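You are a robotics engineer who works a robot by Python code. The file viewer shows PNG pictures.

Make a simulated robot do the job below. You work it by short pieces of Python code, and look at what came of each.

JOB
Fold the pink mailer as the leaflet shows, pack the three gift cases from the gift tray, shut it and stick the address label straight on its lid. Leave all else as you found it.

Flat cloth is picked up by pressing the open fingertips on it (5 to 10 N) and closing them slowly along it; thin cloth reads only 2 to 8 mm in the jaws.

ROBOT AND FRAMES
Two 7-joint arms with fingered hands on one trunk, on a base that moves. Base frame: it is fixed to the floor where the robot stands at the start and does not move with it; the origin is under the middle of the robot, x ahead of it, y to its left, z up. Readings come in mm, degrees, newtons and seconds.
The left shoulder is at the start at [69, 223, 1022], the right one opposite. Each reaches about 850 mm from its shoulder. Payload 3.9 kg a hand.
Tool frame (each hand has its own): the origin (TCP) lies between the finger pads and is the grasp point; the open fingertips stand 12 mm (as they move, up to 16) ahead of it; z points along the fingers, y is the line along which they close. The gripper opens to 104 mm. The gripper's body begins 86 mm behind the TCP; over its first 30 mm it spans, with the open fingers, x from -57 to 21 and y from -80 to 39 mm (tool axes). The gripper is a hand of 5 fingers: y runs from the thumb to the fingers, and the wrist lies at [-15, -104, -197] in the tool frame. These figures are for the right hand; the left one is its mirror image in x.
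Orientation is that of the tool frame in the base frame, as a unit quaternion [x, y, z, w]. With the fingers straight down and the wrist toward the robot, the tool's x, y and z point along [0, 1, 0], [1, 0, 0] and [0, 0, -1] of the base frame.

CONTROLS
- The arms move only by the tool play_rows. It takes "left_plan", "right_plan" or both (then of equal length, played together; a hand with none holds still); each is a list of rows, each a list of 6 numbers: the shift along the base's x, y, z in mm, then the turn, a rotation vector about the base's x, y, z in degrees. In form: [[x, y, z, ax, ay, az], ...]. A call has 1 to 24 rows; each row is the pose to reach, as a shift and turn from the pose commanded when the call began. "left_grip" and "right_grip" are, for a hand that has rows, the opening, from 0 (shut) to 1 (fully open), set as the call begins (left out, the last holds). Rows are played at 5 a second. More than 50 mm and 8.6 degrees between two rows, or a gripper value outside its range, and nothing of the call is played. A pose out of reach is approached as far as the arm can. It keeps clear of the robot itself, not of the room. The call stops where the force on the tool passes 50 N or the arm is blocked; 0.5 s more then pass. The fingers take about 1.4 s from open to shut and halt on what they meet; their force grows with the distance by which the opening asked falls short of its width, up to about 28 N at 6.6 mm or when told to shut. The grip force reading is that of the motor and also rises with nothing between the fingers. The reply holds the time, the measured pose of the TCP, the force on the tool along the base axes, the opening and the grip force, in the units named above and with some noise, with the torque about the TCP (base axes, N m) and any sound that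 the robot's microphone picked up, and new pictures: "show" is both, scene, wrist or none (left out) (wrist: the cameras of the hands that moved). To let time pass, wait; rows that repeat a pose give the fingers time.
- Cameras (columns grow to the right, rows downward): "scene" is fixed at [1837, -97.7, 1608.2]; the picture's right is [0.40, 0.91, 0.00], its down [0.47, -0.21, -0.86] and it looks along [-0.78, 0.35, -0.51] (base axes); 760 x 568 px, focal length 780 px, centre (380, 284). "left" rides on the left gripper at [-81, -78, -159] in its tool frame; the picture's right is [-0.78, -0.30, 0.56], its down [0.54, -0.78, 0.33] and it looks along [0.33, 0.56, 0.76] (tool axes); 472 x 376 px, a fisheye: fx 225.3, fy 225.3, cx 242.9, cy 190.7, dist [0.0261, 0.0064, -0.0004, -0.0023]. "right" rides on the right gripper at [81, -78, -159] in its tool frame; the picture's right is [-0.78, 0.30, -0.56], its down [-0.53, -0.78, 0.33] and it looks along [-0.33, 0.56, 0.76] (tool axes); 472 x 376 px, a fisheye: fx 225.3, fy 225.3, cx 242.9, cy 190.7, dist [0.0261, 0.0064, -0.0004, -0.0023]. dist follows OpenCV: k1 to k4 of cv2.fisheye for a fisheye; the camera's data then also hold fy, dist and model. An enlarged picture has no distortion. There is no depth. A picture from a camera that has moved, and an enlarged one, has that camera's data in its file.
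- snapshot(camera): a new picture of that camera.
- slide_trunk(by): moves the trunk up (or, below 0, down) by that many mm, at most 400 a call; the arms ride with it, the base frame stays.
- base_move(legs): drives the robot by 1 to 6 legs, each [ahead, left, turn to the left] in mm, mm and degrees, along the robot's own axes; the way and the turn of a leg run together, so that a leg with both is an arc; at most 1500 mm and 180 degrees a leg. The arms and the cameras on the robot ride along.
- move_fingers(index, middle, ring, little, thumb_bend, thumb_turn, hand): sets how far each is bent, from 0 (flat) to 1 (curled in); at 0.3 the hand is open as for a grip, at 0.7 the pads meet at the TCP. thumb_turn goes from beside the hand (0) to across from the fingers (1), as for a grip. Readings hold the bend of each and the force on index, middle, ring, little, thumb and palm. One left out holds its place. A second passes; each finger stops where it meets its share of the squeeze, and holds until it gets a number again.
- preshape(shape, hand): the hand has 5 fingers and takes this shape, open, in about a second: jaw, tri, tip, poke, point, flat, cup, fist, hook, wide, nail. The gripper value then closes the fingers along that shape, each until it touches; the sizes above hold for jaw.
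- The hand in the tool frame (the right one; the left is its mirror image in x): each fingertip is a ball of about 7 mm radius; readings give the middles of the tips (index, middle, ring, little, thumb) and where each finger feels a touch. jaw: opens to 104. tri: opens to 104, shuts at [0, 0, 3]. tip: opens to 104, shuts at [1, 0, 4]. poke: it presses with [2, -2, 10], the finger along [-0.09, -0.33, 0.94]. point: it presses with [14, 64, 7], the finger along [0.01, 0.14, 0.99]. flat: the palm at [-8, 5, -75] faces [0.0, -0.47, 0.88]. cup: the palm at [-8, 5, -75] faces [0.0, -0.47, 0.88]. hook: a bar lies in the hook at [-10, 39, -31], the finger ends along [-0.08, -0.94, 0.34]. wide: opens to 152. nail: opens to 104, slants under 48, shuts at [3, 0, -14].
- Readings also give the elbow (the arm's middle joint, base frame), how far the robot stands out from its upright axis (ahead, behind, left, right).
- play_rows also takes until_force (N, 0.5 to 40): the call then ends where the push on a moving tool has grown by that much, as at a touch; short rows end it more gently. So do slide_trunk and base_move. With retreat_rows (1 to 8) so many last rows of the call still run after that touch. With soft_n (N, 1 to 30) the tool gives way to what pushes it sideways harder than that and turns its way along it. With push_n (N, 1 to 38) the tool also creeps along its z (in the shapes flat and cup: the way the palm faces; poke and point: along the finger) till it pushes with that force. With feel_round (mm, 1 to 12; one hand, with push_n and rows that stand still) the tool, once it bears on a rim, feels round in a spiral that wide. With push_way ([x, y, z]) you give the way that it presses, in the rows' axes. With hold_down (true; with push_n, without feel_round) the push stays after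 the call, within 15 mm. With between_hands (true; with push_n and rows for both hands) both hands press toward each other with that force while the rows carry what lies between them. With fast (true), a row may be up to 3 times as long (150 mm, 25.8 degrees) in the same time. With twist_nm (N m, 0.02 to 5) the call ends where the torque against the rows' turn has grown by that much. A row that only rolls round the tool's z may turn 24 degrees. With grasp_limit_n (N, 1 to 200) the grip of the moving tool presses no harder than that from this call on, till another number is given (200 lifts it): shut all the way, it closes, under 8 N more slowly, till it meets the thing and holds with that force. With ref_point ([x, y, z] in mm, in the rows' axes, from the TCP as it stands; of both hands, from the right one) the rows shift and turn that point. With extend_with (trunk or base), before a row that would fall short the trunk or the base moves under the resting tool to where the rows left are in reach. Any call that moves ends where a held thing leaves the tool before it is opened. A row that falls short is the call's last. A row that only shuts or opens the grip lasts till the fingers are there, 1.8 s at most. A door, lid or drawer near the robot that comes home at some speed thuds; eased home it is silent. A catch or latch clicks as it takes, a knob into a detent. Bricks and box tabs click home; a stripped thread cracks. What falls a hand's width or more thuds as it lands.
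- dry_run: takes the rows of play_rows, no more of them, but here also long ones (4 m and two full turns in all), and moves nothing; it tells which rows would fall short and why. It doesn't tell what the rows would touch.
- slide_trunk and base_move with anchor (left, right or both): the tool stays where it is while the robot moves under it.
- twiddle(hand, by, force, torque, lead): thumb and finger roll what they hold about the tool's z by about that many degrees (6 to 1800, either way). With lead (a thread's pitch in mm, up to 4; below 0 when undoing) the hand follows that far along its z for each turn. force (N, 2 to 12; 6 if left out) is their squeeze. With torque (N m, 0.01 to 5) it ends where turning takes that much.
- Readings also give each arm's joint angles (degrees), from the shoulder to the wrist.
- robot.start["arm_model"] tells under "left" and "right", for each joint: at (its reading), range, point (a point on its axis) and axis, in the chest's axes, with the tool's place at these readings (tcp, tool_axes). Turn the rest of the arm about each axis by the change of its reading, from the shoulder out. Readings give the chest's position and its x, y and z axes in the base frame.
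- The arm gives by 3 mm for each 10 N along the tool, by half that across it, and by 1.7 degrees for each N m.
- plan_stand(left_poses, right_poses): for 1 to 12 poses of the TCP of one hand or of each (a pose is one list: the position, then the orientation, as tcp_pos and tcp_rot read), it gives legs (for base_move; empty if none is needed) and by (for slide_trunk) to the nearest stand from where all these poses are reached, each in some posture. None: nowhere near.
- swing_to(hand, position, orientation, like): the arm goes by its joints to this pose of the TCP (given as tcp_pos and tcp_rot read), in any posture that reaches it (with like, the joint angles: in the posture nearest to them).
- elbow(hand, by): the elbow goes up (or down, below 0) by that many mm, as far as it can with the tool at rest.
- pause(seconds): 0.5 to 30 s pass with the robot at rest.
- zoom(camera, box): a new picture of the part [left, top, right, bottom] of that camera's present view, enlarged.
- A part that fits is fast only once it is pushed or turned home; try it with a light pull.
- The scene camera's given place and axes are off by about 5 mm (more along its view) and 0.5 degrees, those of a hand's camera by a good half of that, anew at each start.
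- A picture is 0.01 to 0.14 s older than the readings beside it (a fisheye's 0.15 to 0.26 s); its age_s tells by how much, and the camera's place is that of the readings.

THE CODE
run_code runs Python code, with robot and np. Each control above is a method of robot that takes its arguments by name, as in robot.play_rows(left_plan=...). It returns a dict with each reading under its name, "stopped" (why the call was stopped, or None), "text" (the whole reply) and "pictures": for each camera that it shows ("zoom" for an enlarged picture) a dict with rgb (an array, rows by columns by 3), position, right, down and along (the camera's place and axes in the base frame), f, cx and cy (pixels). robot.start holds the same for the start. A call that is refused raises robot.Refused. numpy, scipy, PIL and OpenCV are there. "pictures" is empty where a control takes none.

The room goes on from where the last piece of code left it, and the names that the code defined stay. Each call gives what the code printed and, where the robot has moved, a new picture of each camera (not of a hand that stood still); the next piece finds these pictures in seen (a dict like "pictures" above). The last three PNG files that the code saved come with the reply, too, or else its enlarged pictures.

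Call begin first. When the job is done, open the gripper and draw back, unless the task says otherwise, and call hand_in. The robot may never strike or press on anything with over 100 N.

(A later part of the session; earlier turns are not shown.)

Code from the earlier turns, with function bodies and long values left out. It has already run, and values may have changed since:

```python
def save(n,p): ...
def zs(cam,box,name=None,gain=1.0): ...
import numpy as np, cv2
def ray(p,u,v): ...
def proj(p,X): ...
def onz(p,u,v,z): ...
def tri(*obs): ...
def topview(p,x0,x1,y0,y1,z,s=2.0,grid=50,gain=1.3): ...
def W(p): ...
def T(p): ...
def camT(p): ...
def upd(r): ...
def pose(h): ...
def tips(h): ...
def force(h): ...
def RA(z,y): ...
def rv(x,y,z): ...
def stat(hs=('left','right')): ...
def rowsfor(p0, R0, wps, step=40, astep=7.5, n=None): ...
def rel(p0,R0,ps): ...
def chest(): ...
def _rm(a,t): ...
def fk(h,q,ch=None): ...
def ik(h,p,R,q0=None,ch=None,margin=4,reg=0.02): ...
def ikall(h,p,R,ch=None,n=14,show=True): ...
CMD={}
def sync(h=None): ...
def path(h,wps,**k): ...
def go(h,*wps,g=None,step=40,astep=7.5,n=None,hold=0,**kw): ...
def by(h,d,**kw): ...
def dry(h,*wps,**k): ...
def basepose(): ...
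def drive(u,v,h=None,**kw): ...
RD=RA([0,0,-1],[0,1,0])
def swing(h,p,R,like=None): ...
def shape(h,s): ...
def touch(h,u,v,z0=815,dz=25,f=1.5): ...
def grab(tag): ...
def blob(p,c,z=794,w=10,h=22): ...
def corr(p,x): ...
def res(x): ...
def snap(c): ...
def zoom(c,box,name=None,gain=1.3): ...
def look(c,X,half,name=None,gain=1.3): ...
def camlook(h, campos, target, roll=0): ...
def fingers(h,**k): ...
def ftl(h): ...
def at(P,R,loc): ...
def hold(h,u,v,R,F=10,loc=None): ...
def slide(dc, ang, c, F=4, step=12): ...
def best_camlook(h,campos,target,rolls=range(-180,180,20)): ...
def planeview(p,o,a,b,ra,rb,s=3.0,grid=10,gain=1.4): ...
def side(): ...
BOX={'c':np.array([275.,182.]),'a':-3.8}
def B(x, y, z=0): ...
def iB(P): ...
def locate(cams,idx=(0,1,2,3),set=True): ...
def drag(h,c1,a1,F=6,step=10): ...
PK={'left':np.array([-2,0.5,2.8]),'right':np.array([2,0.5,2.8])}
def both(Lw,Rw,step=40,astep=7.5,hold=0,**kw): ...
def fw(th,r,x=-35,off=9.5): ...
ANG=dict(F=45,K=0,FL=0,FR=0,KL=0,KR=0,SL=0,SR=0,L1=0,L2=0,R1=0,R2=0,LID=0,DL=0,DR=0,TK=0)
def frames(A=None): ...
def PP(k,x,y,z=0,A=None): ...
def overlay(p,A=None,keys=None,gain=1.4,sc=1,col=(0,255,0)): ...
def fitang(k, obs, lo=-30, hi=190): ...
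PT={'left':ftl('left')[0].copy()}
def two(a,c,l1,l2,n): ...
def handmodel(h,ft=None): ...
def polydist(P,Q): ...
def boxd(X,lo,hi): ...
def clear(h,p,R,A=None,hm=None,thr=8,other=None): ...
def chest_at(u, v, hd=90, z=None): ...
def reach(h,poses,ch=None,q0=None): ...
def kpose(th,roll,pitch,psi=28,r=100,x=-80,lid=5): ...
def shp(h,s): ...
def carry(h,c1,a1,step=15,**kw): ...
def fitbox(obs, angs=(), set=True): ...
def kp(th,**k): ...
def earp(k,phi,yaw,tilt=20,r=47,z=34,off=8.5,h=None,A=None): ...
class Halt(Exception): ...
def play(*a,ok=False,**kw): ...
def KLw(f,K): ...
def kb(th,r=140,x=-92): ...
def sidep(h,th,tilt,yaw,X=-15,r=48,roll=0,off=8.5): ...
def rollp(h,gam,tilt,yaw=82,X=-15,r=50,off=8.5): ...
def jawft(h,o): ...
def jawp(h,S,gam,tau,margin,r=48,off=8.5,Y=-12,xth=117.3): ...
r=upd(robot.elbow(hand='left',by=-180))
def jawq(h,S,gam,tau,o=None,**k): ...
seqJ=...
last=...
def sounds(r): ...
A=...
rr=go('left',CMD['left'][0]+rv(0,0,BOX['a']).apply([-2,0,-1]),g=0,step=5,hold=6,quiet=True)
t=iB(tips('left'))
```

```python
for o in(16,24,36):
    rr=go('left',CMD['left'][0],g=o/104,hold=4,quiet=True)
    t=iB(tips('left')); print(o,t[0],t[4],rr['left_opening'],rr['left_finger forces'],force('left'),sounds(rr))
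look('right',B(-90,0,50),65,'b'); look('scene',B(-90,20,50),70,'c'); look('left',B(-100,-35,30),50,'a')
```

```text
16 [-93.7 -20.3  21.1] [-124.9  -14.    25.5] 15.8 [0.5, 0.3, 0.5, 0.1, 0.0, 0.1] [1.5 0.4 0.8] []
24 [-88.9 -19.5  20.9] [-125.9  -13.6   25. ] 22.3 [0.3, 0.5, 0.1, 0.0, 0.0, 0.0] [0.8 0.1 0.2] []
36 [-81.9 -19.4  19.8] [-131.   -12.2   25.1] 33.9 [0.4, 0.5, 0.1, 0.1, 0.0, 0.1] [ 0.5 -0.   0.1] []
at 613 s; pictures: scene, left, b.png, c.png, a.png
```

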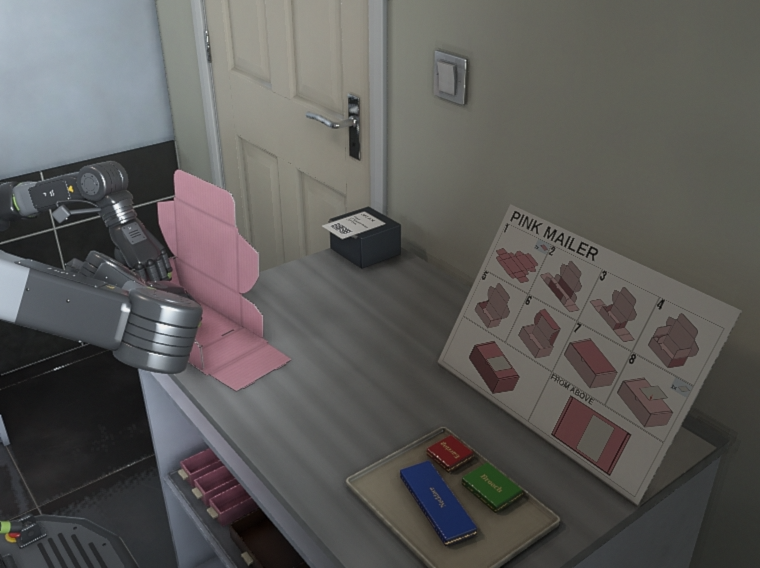

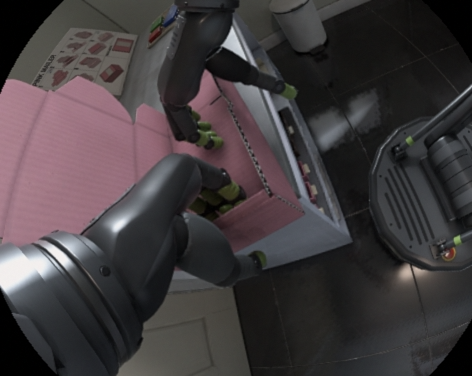

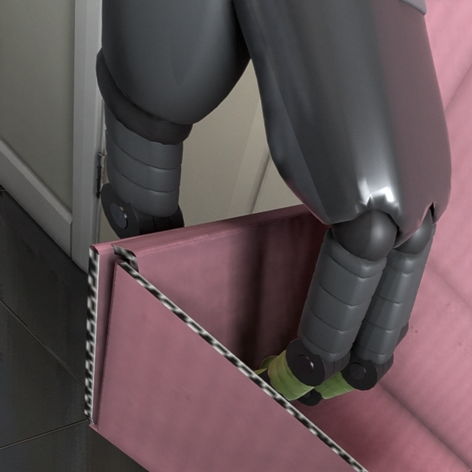

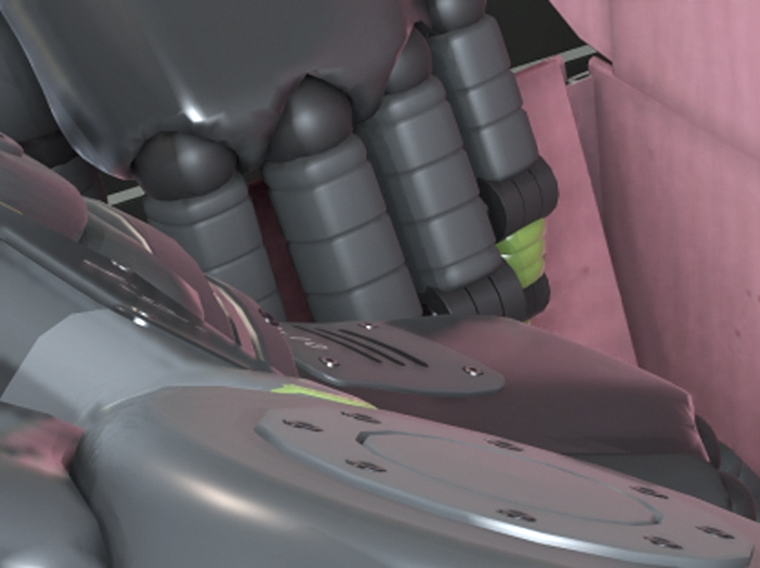

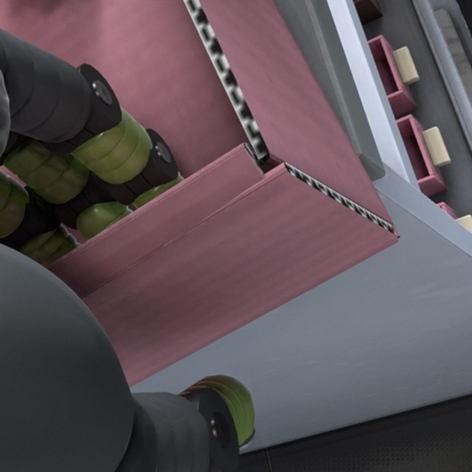

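```python
ex=rv(0,0,BOX['a']).apply([1,0,0])
rr=go('left',CMD['left'][0]+[0,0,4],g=18/104,hold=3,quiet=True)
rr=go('left',CMD['left'][0],g=0,hold=6,quiet=True)
t=iB(tips('left')); print(t[0],t[4],rr['left_opening'],rr['left_finger forces'],force('left'),sounds(rr))
for i in range(5):
    rr=by('left',[0,0,-1.5],hold=2,quiet=True)
    t=iB(tips('left')); print(i,t[0],t[4],rr['left_opening'],rr['left_finger forces'],force('left'),'R',force('right'),sounds(rr))
    if sounds(rr) or force('left')[2]>22: break
look('right',B(-100,-40,60),35,'b'); look('scene',B(-100,40,55),45,'c'); look('left',B(-100,-45,55),30,'a')
```

```text
[-98.9 -17.9  24.3] [-115.8  -13.2   27.1] 12.4 [12.9, 2.9, 1.1, 0.2, 22.1, 0.0] [-5.1 -2.   2. ] []
0 [-98.7 -17.8  24.1] [-115.5  -13.1   26.9] 12.4 [12.2, 3.1, 1.8, 0.1, 23.2, 0.0] [-6.5 -1.6  2.4] R [ 2.9 -0.9 22.3] []
1 [-98.7 -17.8  23.9] [-115.5  -13.2   26.7] 12.5 [12.8, 3.4, 1.8, 0.0, 23.7, 0.0] [-5.8 -1.6  6.7] R [ 2.1 -1.3 23.2] []
2 [-98.8 -17.8  24. ] [-115.6  -13.1   26.8] 12.5 [13.2, 3.5, 2.0, 0.0, 24.1, 0.1] [-4.7 -1.2  9. ] R [ 1.8 -1.8 22.6] []
3 [-98.6 -17.8  23.6] [-115.4  -13.1   26.4] 12.5 [12.9, 3.2, 1.8, 0.0, 25.5, 0.0] [-7.2 -2.1 12.4] R [ 3.9 -1.3 21.6] []
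4 [-98.6 -17.7  23.7] [-115.5  -13.    26.4] 12.5 [13.5, 3.5, 2.0, 0.0, 24.7, 0.0] [-4.7 -1.7 12.2] R [ 1.4 -0.9 22.9] []
at 622 s; pictures: scene, left, b.png, c.png, a.png
```

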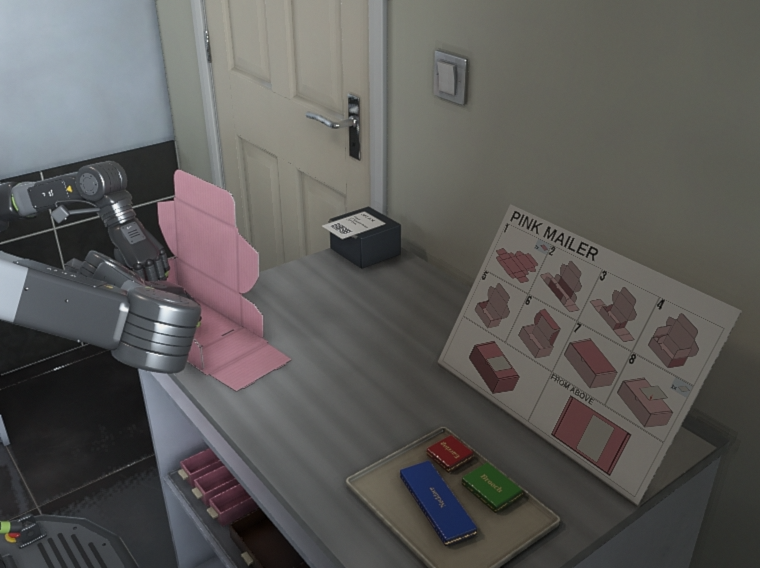

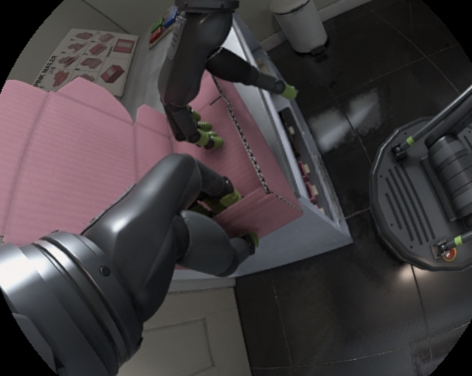

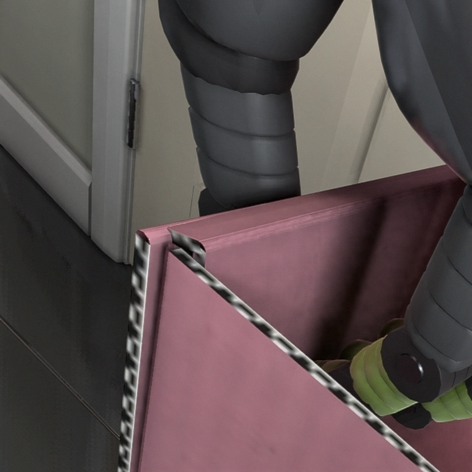

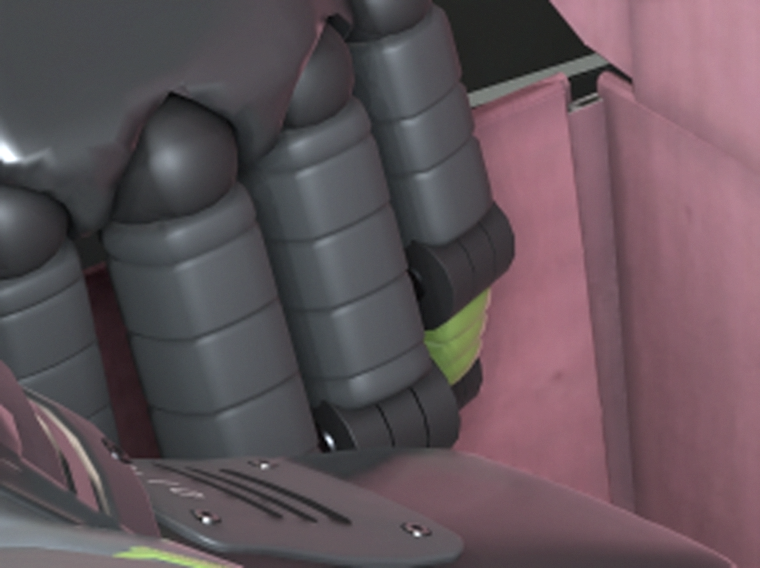

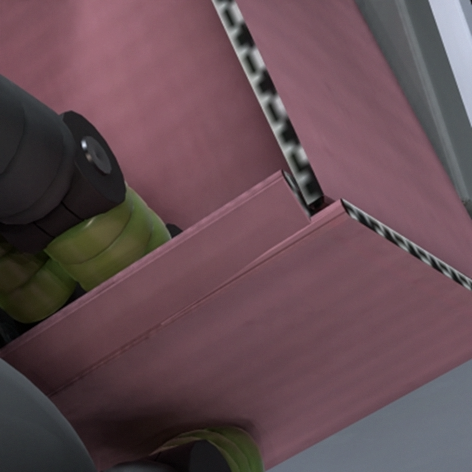

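```python
for o in(15,24,36):
    rr=go('left',CMD['left'][0],g=o/104,hold=4,quiet=True)
    t=iB(tips('left')); print(o,t[0],t[4],rr['left_opening'],rr['left_finger forces'],force('left'),sounds(rr))
look('right',B(-90,0,50),65,'b'); look('scene',B(-90,20,50),70,'c'); look('left',B(-100,-35,30),50,'a')
```

```text
15 [-96.1 -20.4  23.9] [-118.   -13.1   27.9] 16.6 [1.0, 0.1, 0.8, 0.0, 1.3, 0.1] [0.6 0.2 0. ] []
24 [-91.7 -19.6  22.1] [-121.4  -15.3   27.6] 21.6 [0.7, 0.6, 0.0, 0.1, 0.0, 0.1] [0.9 0.5 0.3] []
36 [-83.9 -20.   21.3] [-134.5  -14.3   27.2] 36.5 [0.2, 0.3, 0.0, 0.0, 0.0, 0.0] [1.4 0.5 0. ] []
at 629 s; pictures: scene, left, b.png, c.png, a.png
```

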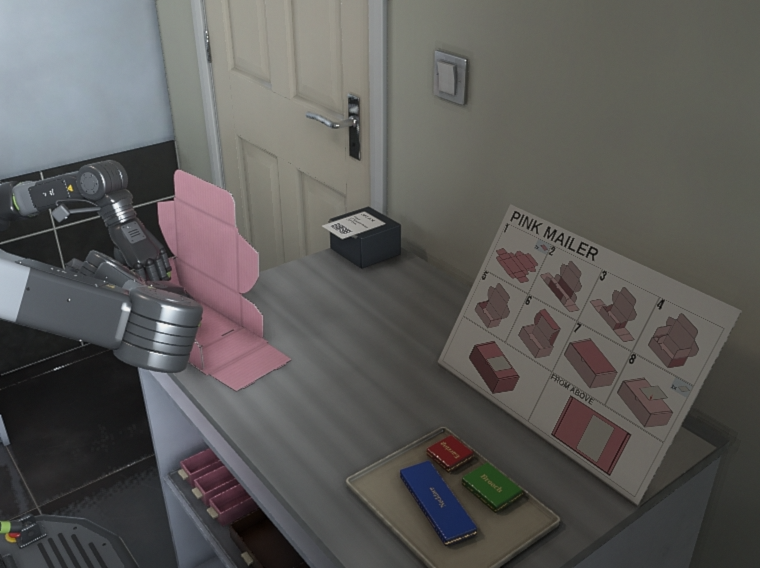

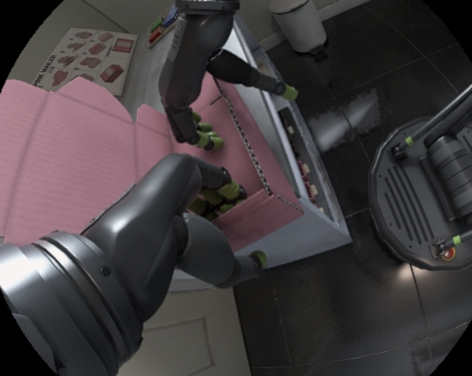

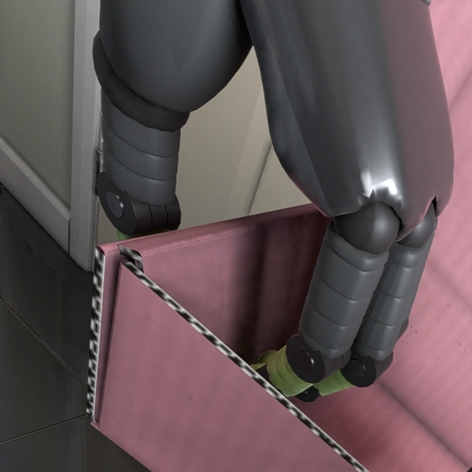

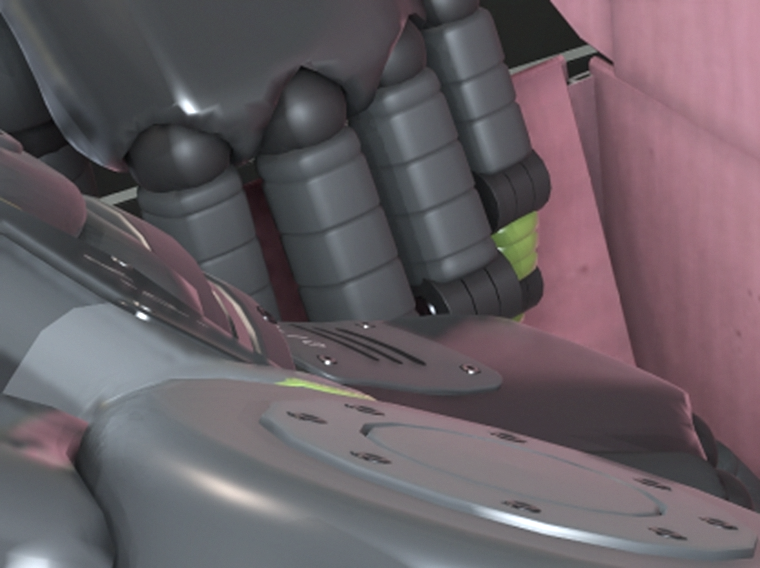

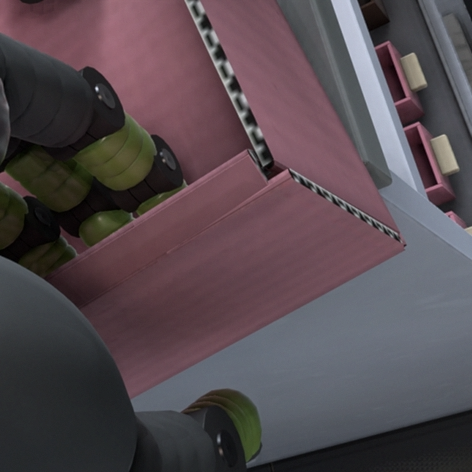

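```python
rr=go('left',CMD['left'][0]+ex*6+[0,0,8],g=60/104,hold=4,step=4,quiet=True); print(iB(tips('left')[0]),rr['left_finger forces'],sounds(rr))
rr=go('left',CMD['left'][0]+[0,0,75],step=10,quiet=True); print(rr['left_finger forces'])
look('scene',PP('R2',0,68),45,'a',1.5); look('scene',B(-95,20,30),75,'b'); look('left',B(-90,-10,20),70,'c')
```

```text
[-64.5 -19.5  22. ] [0.1, 0.1, 0.0, 0.0, 0.1, 0.0] []
[0.0, 0.0, 0.1, 0.0, 0.0, 0.0]
at 633 s; pictures: scene, left, a.png, b.png, c.png
```

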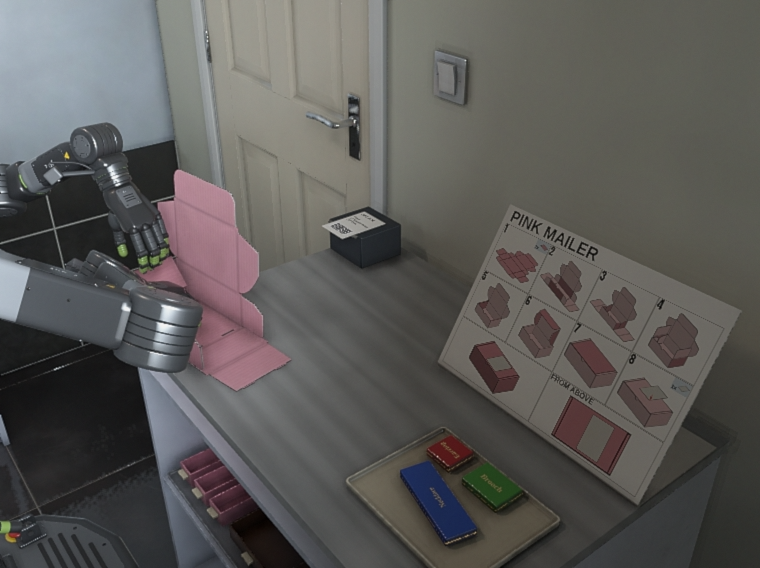

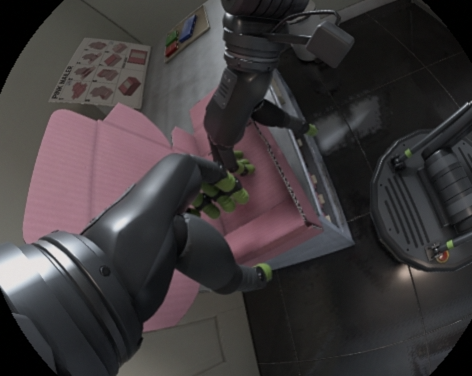

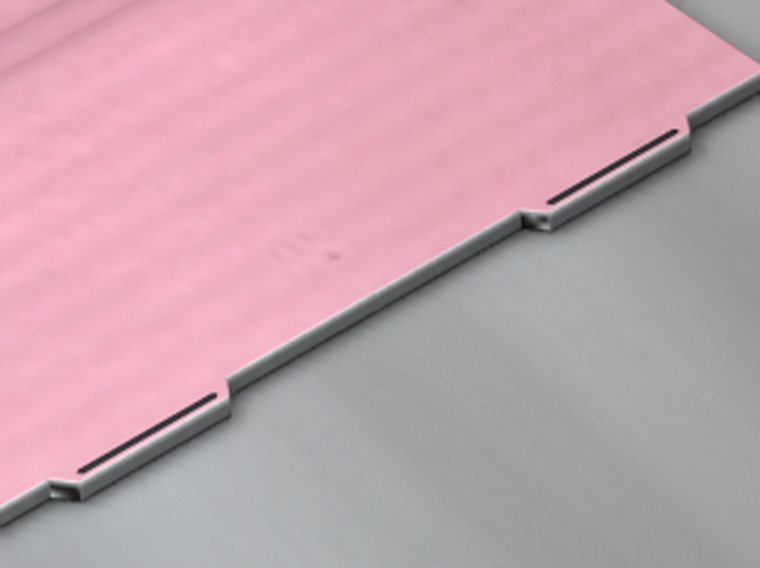

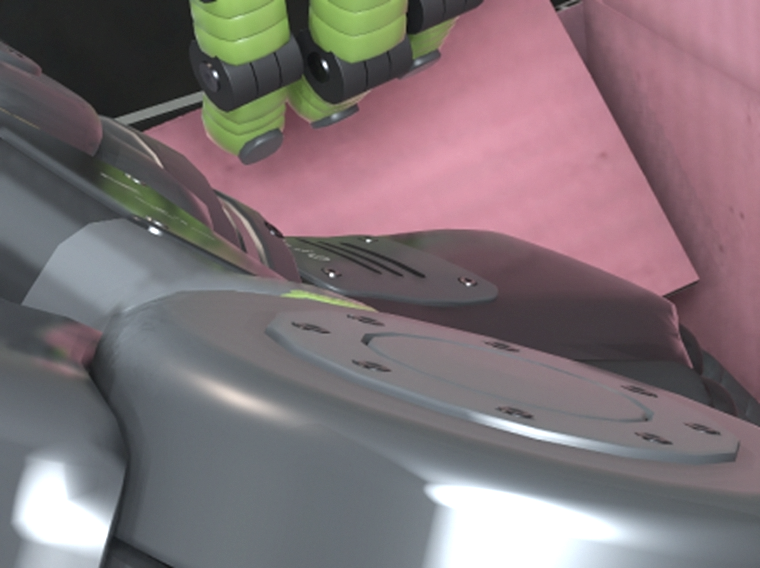

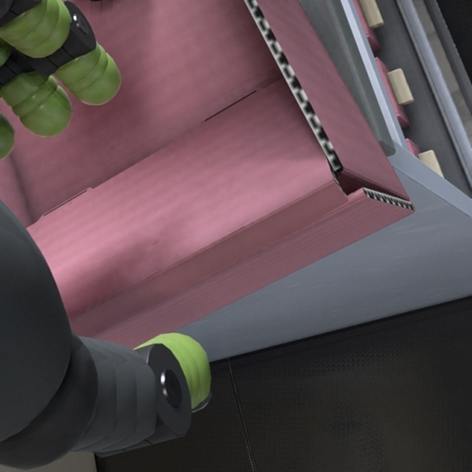

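```python
BOX['c']=BOX['c']-ex[:2]*1.5
last=None
for s in[(90,112,5,62),(90,125,3,52),(90,137,2,42),(90,148,0,35),(90,158,-2,28),(90,168,-4,20),(90,176,-5,14)]:
    w,o,A=jawq('left',*s,r=46)
    rr=go('left',w,g=o/104,step=7,astep=4,hold=2,quiet=True)
    t=iB(tips('left')); print(s,t[0],t[4],rr['left_opening'],rr['left_finger forces'],force('left'),sounds(rr))
    if max(rr['left_finger forces'])>14: raise Halt('force')
ANG.update(SL=90,L1=88,L2=88)
sync('right'); by('right',[0,0,15],step=7,quiet=True,ok=True); sync('right')
by('right',[0,0,85],step=15,quiet=True); rr=go('right',(B(130,-60,150),rv(0,0,BOX['a']+35)*rv(10,0,0)*RD)); print(sounds(rr))
look('scene',B(-100,0,25),80,'a',1.6); look('right',B(-100,20,15),60,'b',1.6)
```

```text
(90, 112, 5, 62) [-55.9 -18.5  61.2] [-133.4  -12.8   56.4] 60.7 [0.1, 0.0, 0.0, 0.1, 0.0, 0.0] [ 0.6 -0.5  0. ] []
(90, 125, 3, 52) [-58.8 -18.7  51.1] [-126.7  -12.4   48.8] 51.9 [0.0, 0.0, 0.0, 0.0, 0.1, 0.0] [ 0.  -0.2 -0.5] []
(90, 137, 2, 42) [-62.2 -19.1  42.7] [-123.   -12.2   41.1] 43.7 [0.0, 0.0, 0.0, 0.0, 0.0, 0.0] [-0.1 -0.4  0.8] []
(90, 148, 0, 35) [-76.9 -19.2  36.1] [-115.6  -12.6   37. ] 31.6 [0.3, 0.0, 0.4, 0.0, 2.9, 0.0] [-2.2  0.  -0.6] []
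(90, 158, -2, 28) [-77.7 -19.   29.9] [-117.2  -12.8   31.6] 26.1 [0.0, 0.1, 0.4, 0.0, 0.8, 0.0] [-0.6  0.   1. ] []
(90, 168, -4, 20) [-92.6 -17.9  26.6] [-115.5  -11.2   30.6] 16.1 [0.8, 0.1, 0.1, 0.1, 4.2, 0.0] [-3.3  0.2  1.4] []
(90, 176, -5, 14) [-94.2 -17.3  24.9] [-113.1  -12.5   28.8] 13.3 [4.4, 1.1, 0.2, 0.0, 9.4, 0.0] [-3.2  0.3  4.1] []
R p [207.9  45.2 943.4] z [-0.13, 0.13, -0.98] y [-0.69, 0.7, 0.18] F [-0.4 -0.2 -0.2] open 89.1 ff [0.0, 0.0, 0.0, 0.0, 0.0, 0.1] q [94, 76, -97, 133, 71, -39, 20]
   right joints allow a turn about the tool's z of: [130.0, -200.0]
[]
at 647 s; pictures: scene, right, left, a.png, b.png
```

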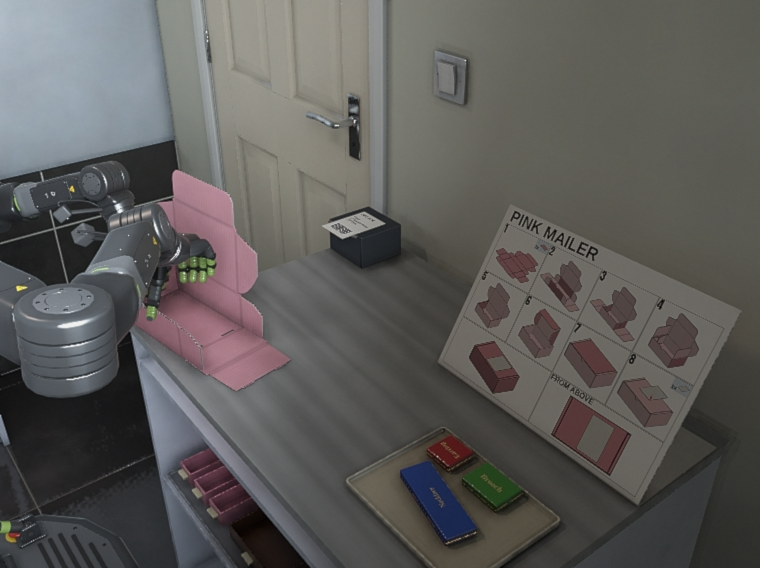

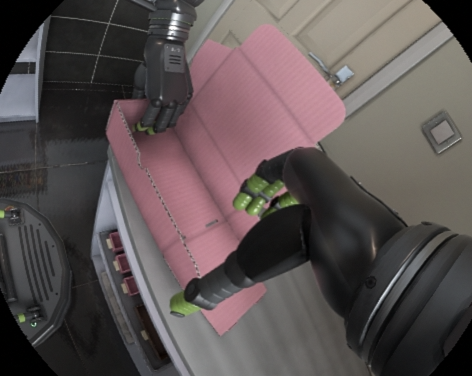

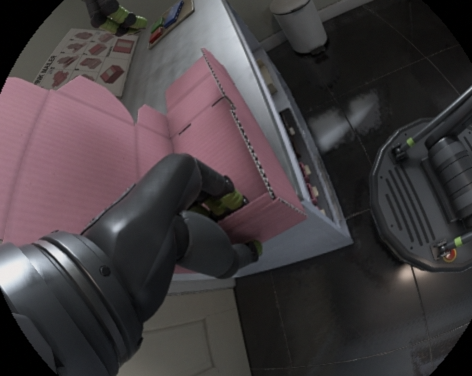

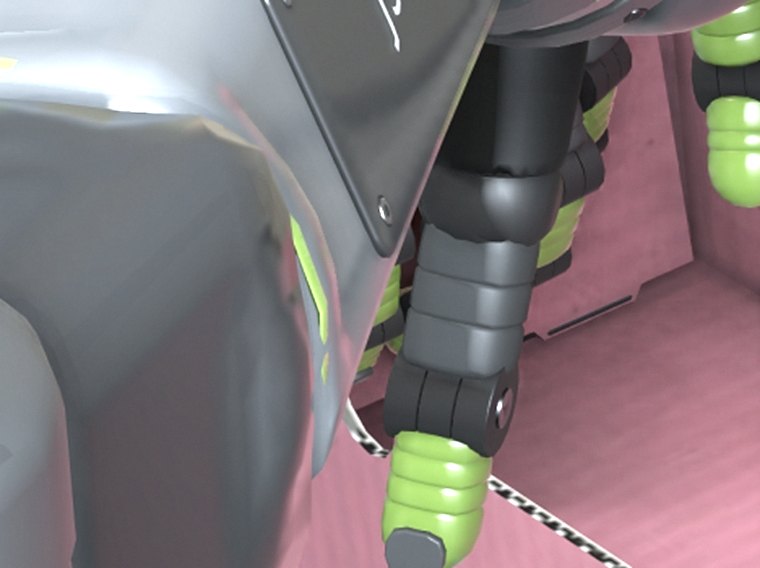

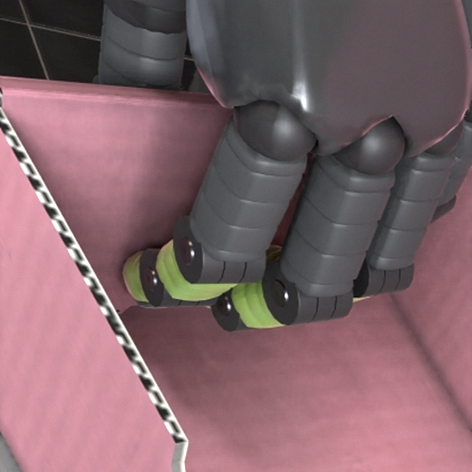

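```python
go('right',(B(200,60,130),rv(0,0,BOX['a']+50)*rv(10,0,0)*RD))
Za=look('scene',B(-100,35,8),42,'a',1.7)
rr=go('left',CMD['left'][0],g=0,hold=6,quiet=True); print(iB(tips('left')),rr['left_finger forces'],sounds(rr))
Zb=look('scene',B(-100,35,8),42,'b',1.7); look('right',B(-100,20,15),60,'c',1.6)
```

```text
R p [258.3 175.7 919.2] z [-0.16, 0.09, -0.98] y [-0.85, 0.5, 0.18] F [-0.4  0.2  0.2] open 89.1 ff [0.0, 0.1, 0.1, 0.1, 0.1, 0.0] q [89, 62, -93, 92, 118, -44, -43]
   right joints allow a turn about the tool's z of: [20.0, -140.0]
[[ -92.7  -18.7   25.5]
 [ -92.6   -2.8   24.3]
 [ -92.2   14.3   29.9]
 [ -93.9   30.    40.6]
 [-111.2  -13.    28.4]] [14.1, 6.4, 0.9, 0.7, 22.0, 0.0] []
at 651 s; pictures: scene, right, left, a.png, b.png, c.png
```

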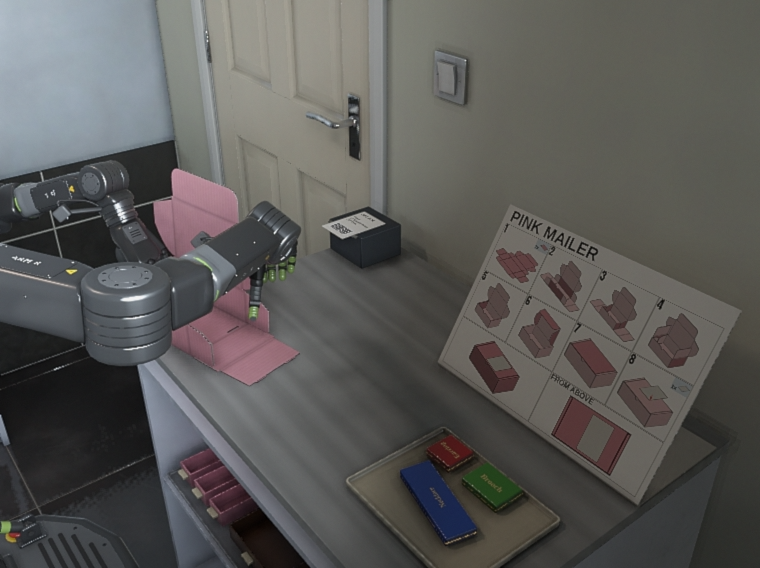

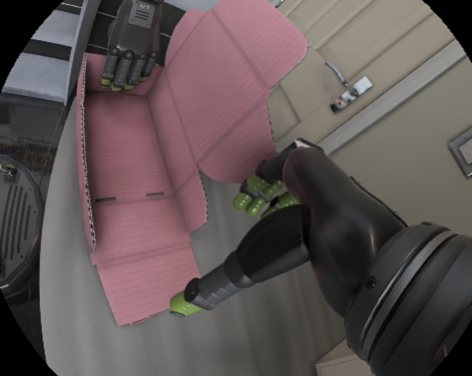

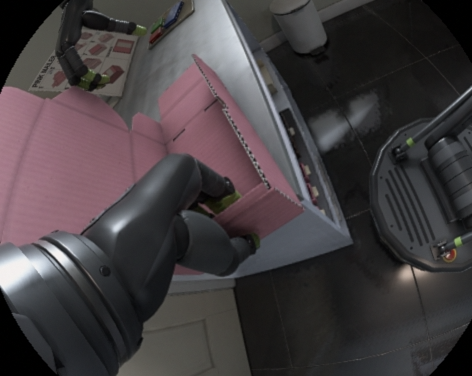

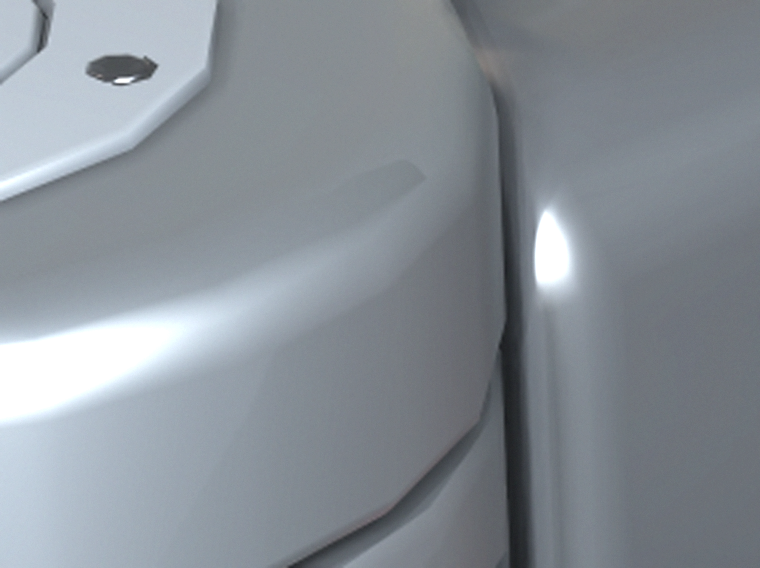

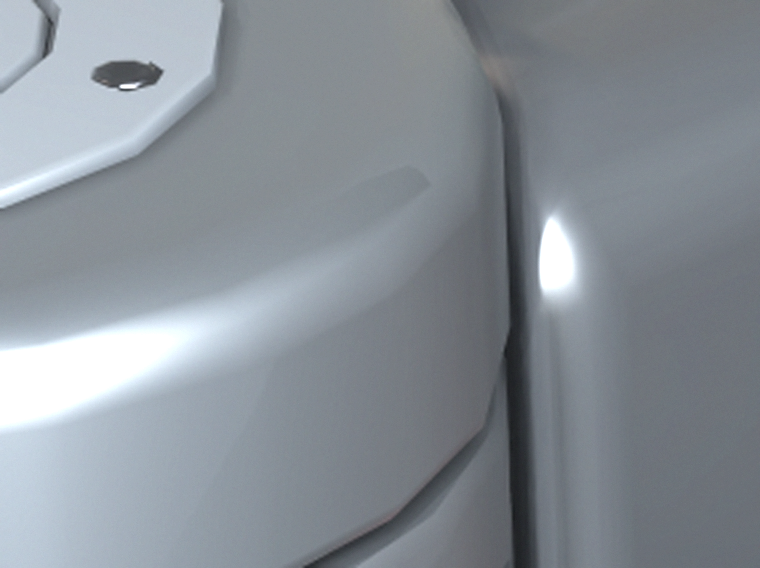

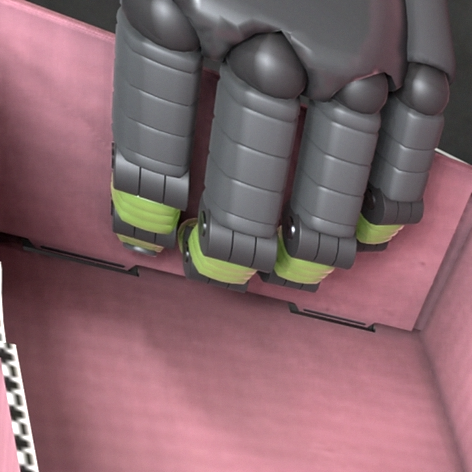

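```python
PR=snap('right'); Zc=look('right',B(-100,20,15),60)
P1=onz(Zc,80,262,793.5);P2=onz(Zc,332,320,793.5); print(P1,P2)
look('right',P1,22,'a',1.9); look('right',P2,22,'b',1.9); save('c',overlay(PR,sc=2))
```

```text
[-19.3  36.3 793.5] [-35.1 104.6 793.5]
at 651 s; pictures: a.png, b.png, c.png
```

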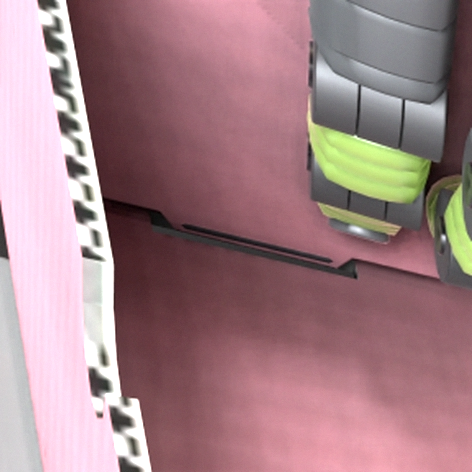

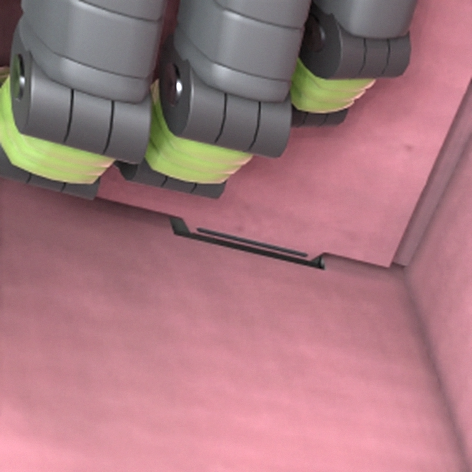

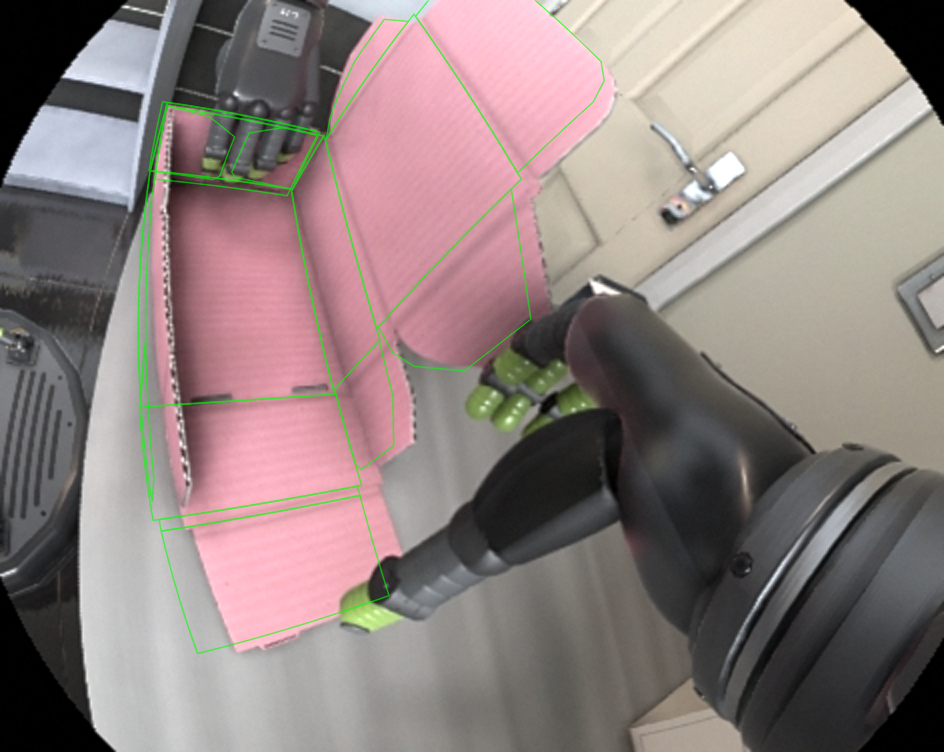

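```python
BOX['a']=14
fitbox([(PR,211/2,399/2,'B',101,-35),(PR,310/2,389/2,'B',101,35),(Zc,80,262,'B',-101,-35),(Zc,332,320,'B',-101,35)])
go('right',([430,60,960],rv(0,0,30)*rv(10,0,0)*RD),quiet=True)
sync('left'); print(iB(CMD['left'][0]))
carry('left',[205,105],2,step=12)
drive(150,-400,anchor='left'); stat()
PR=snap('right'); save('a',overlay(PR,sc=2))
```

```text
fit [71.3 92.3 12.5] res [ 0.4  0.4  0.3  0.1 -0.  -0.7 -0.   0.5]
[-107.6  -17.    29.3]
L p [ 99.4  81.8 817.7] z [-0.09, 0.0, -1.0] y [1.0, -0.01, -0.09] F [0.3 0.9 0.2] open 6.6 ff [13.5, 6.7, 1.1, 0.0, 21.2, 0.0] q [54, 8, -57, 87, -117, 80, 150]
   left joints allow a turn about the tool's z of: [90.0, -30.0]
base [ 156.8 -402.8   90.4] None [554.0, 387.0, 410.0, 610.0]
L p [101.7  82.9 817.7] z [-0.09, 0.0, -1.0] y [1.0, -0.01, -0.09] F [ 0.3 -0.6  0.8] open 6.8 ff [13.0, 6.4, 1.5, 0.7, 21.5, 0.0] q [54, 22, -50, 84, -106, 82, 134]
R p [563.2   7.4 960. ] z [-0.09, 0.15, -0.98] y [-0.49, 0.85, 0.18] F [ 0.4  0.  -0.4] open 89.1 ff [0.0, 0.0, 0.1, 0.0, 0.0, 0.1] q [91, 98, -89, 114, 105, -43, -22]
at 659 s; pictures: scene, right, left, a.png
```

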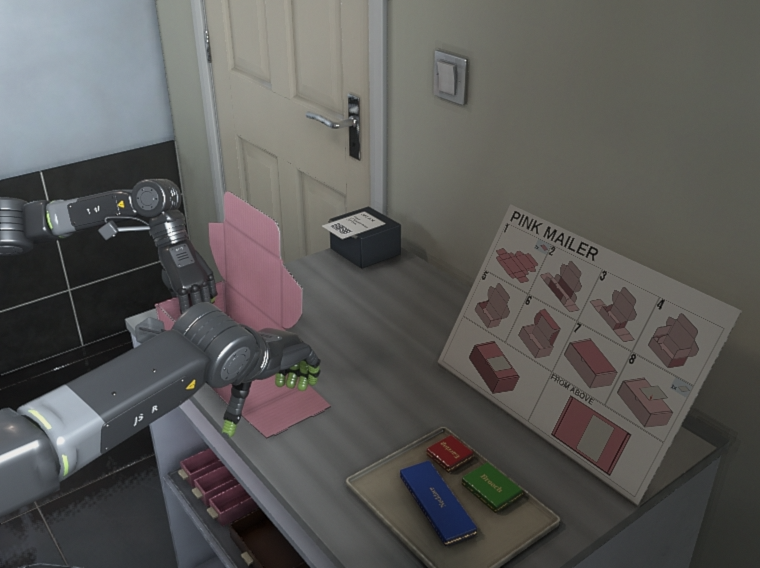

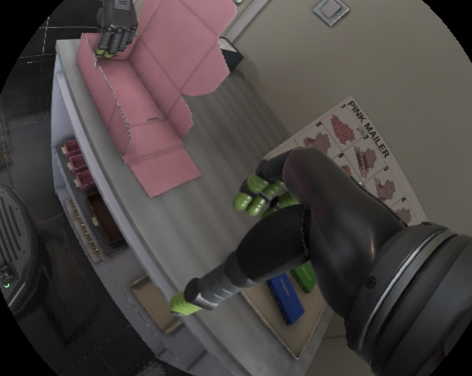

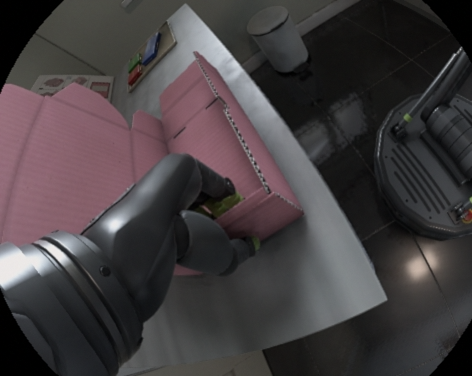

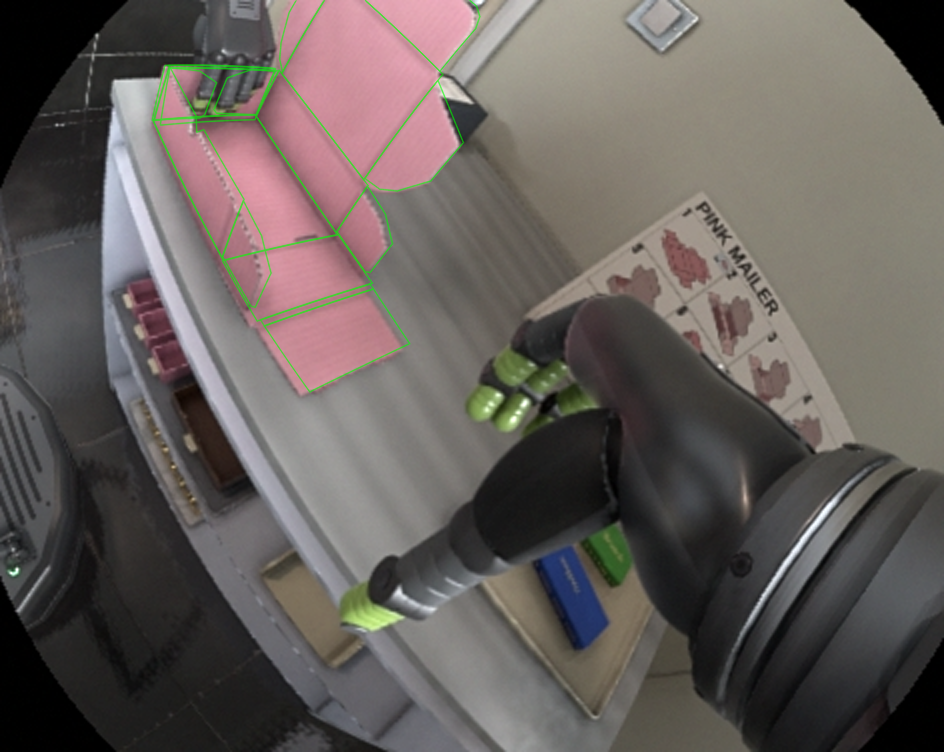

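```python
shape('right','poke'); 
swing('right',[380,0,960],rv(0,0,20)*rv(20,0,0)*RD,like=[35,35,-45,110,40,-60,20])
PR=snap('right'); BOX['c']=np.array([207,104.]);BOX['a']=0.5
print(iB(tips('left')), ftl('right')[0]); save('a',overlay(PR,sc=2))
hmR=handmodel('right'); othL=(handmodel('left'),*pose('left'))
for yaw,tilt in[(0,28),(15,28),(25,30),(15,35)]:
    R=rv(0,0,yaw)*rv(tilt,0,0)*RD; w=at(B(-102,-54,80),R,PK['right']); print(yaw,tilt,clear('right',*w,{},hmR,other=othL)); reach('right',[w])
```

```text
R p [380.9   0.2 960.3] z [-0.12, 0.32, -0.94] y [-0.32, 0.88, 0.34] F [-0.5  0.2  0.2] open 0.0 ff [0.0, 0.0, 0.0, 0.1, 0.0, 0.0] q [17, 72, -16, 144, 41, -58, 44]
[[ -97.1  -26.5   22.5]
 [ -97.5  -10.5   23.3]
 [ -97.     6.9   26. ]
 [ -95.1   20.8   38.2]
 [-114.7  -20.6   24.7]] [1.3 0.6 3.3]
0 28 {'F:idxD': 6, 'FL:idxD': 5, 'SL:idxD': 4, 'L1:idxD': 2, 'L2:idxD': 2, 'hands:mid/palm': -4}
   [31, 3, -62, 114, -31, -91, 56] 0.0 0.0 elbow [ 380. -214.  859.]
15 28 {'F:idxD': 6, 'FL:idxD': 5, 'SL:idxD': 4, 'L1:idxD': 2, 'L2:idxD': 2, 'hands:mid/palm': -7}
   [29, 10, -57, 119, -19, -78, 47] 0.0 0.0 elbow [ 420. -223.  857.]
25 30 {'F:idxD': 6, 'FL:idxD': 5, 'SL:idxD': 4, 'L1:idxD': 2, 'L2:idxD': 2, 'hands:mid/palm': -7}
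   [28, 15, -54, 120, -10, -66, 39] 0.0 0.0 elbow [ 447. -232.  857.]
15 35 {'F:idxD': 6, 'FL:idxD': 5, 'SL:idxD': 4, 'L1:idxD': 2, 'L2:idxD': 2, 'hands:mid/palm': -2}
   [23, 10, -56, 119, -28, -69, 47] 0.0 0.0 elbow [ 421. -254.  843.]
at 664 s; pictures: scene, right, a.png
```

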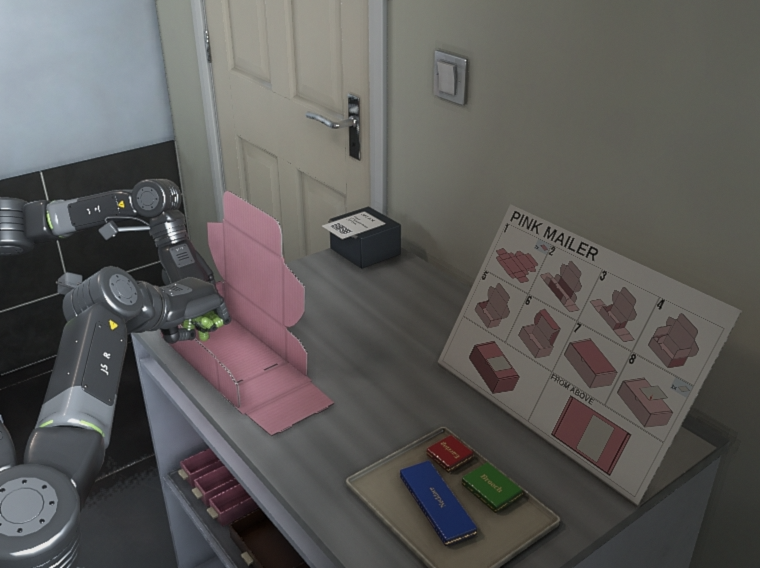

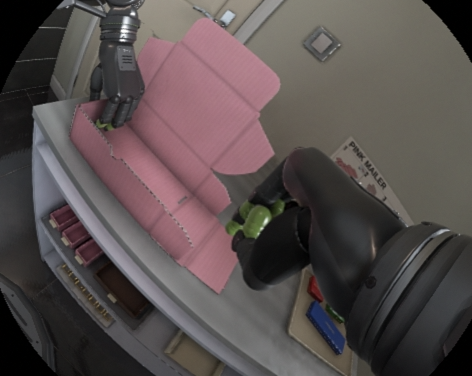

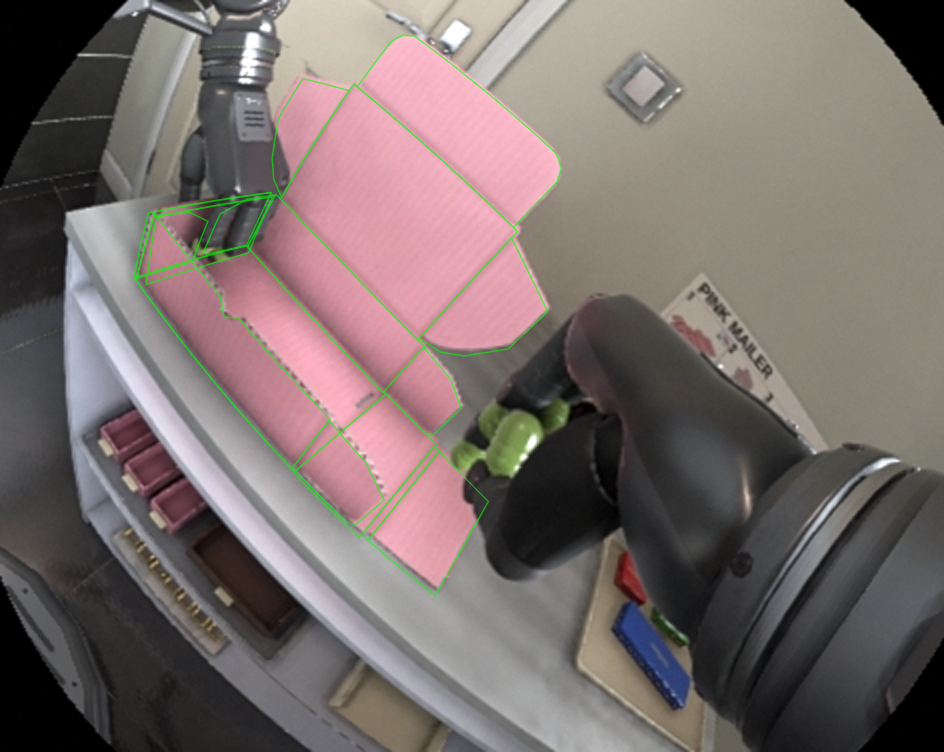

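```python
shape('right','point'); upd(robot.pause(seconds=1)); PT['right']=ftl('right')[0].copy(); hmR=handmodel('right'); print(ftl('right'))
for yaw,tilt in[(0,0),(15,0),(15,-8),(25,-5),(15,8)]:
    R=rv(0,0,yaw)*rv(tilt,0,0)*RD; w=at(B(-102,-56,80),R,PT['right']); print(yaw,tilt,clear('right',*w,{},hmR,other=othL)); reach('right',[w]); reach('right',[w],chest_at(157,-470))
```

```text
[[ 13.9  62.8  -0.1]
 [-10.4  -7.1 -56.6]
 [-24.2  -9.4 -63.5]
 [-36.3  -9.8 -67.3]
 [ 17.6  30.7 -26.8]]
0 0 {'F:idxD': 4, 'FL:idxD': 4, 'SL:idxD': 4, 'L1:idxD': 2, 'L2:idxD': 2, 'hands:idx/palm': 7}
   [60, 11, -75, 118, 23, -111, 83] 0.0 0.0 elbow [ 420. -101.  969.]
   [49, 4, -57, 106, 9, -107, 59] 0.0 0.0 elbow [ 386. -200.  920.]
15 0 {'F:idxD': 4, 'FL:idxD': 4, 'SL:idxD': 4, 'L1:idxD': 2, 'L2:idxD': 2, 'hands:idx/palm': 7}
   [44, 12, -58, 121, 15, -106, 52] 0.0 0.0 elbow [ 428. -155.  906.]
   [50, 11, -55, 109, 19, -98, 48] 0.0 0.0 elbow [ 428. -199.  926.]
15 -8 {'F:idxD': 4, 'FL:idxD': 4, 'SL:idxD': 4, 'L1:idxD': 2, 'L2:idxD': 2, 'hands:idx/palm': 3}
   [50, 10, -57, 116, 26, -110, 54] 0.0 0.0 elbow [ 420. -131.  929.]
   [55, 9, -54, 104, 28, -102, 47] 0.0 0.0 elbow [ 417. -179.  947.]
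25 -5 {'F:idxD': 4, 'FL:idxD': 4, 'SL:idxD': 4, 'L1:idxD': 2, 'L2:idxD': 2, 'hands:idx/palm': 4}
   [49, 15, -56, 119, 29, -102, 45] 0.0 0.0 elbow [ 448. -138.  928.]
   [54, 13, -54, 106, 32, -95, 38] 0.0 0.0 elbow [ 442. -185.  945.]
15 8 {'F:idxD': 4, 'FL:idxD': 4, 'SL:idxD': 4, 'L1:idxD': 2, 'L2:idxD': 2, 'hands:idx/palm': 10}
   [37, 13, -59, 125, 3, -100, 50] 0.0 0.0 elbow [ 435. -185.  883.]
   [44, 12, -55, 114, 9, -92, 47] 0.0 0.0 elbow [ 435. -225.  901.]
at 666 s; pictures: scene
```

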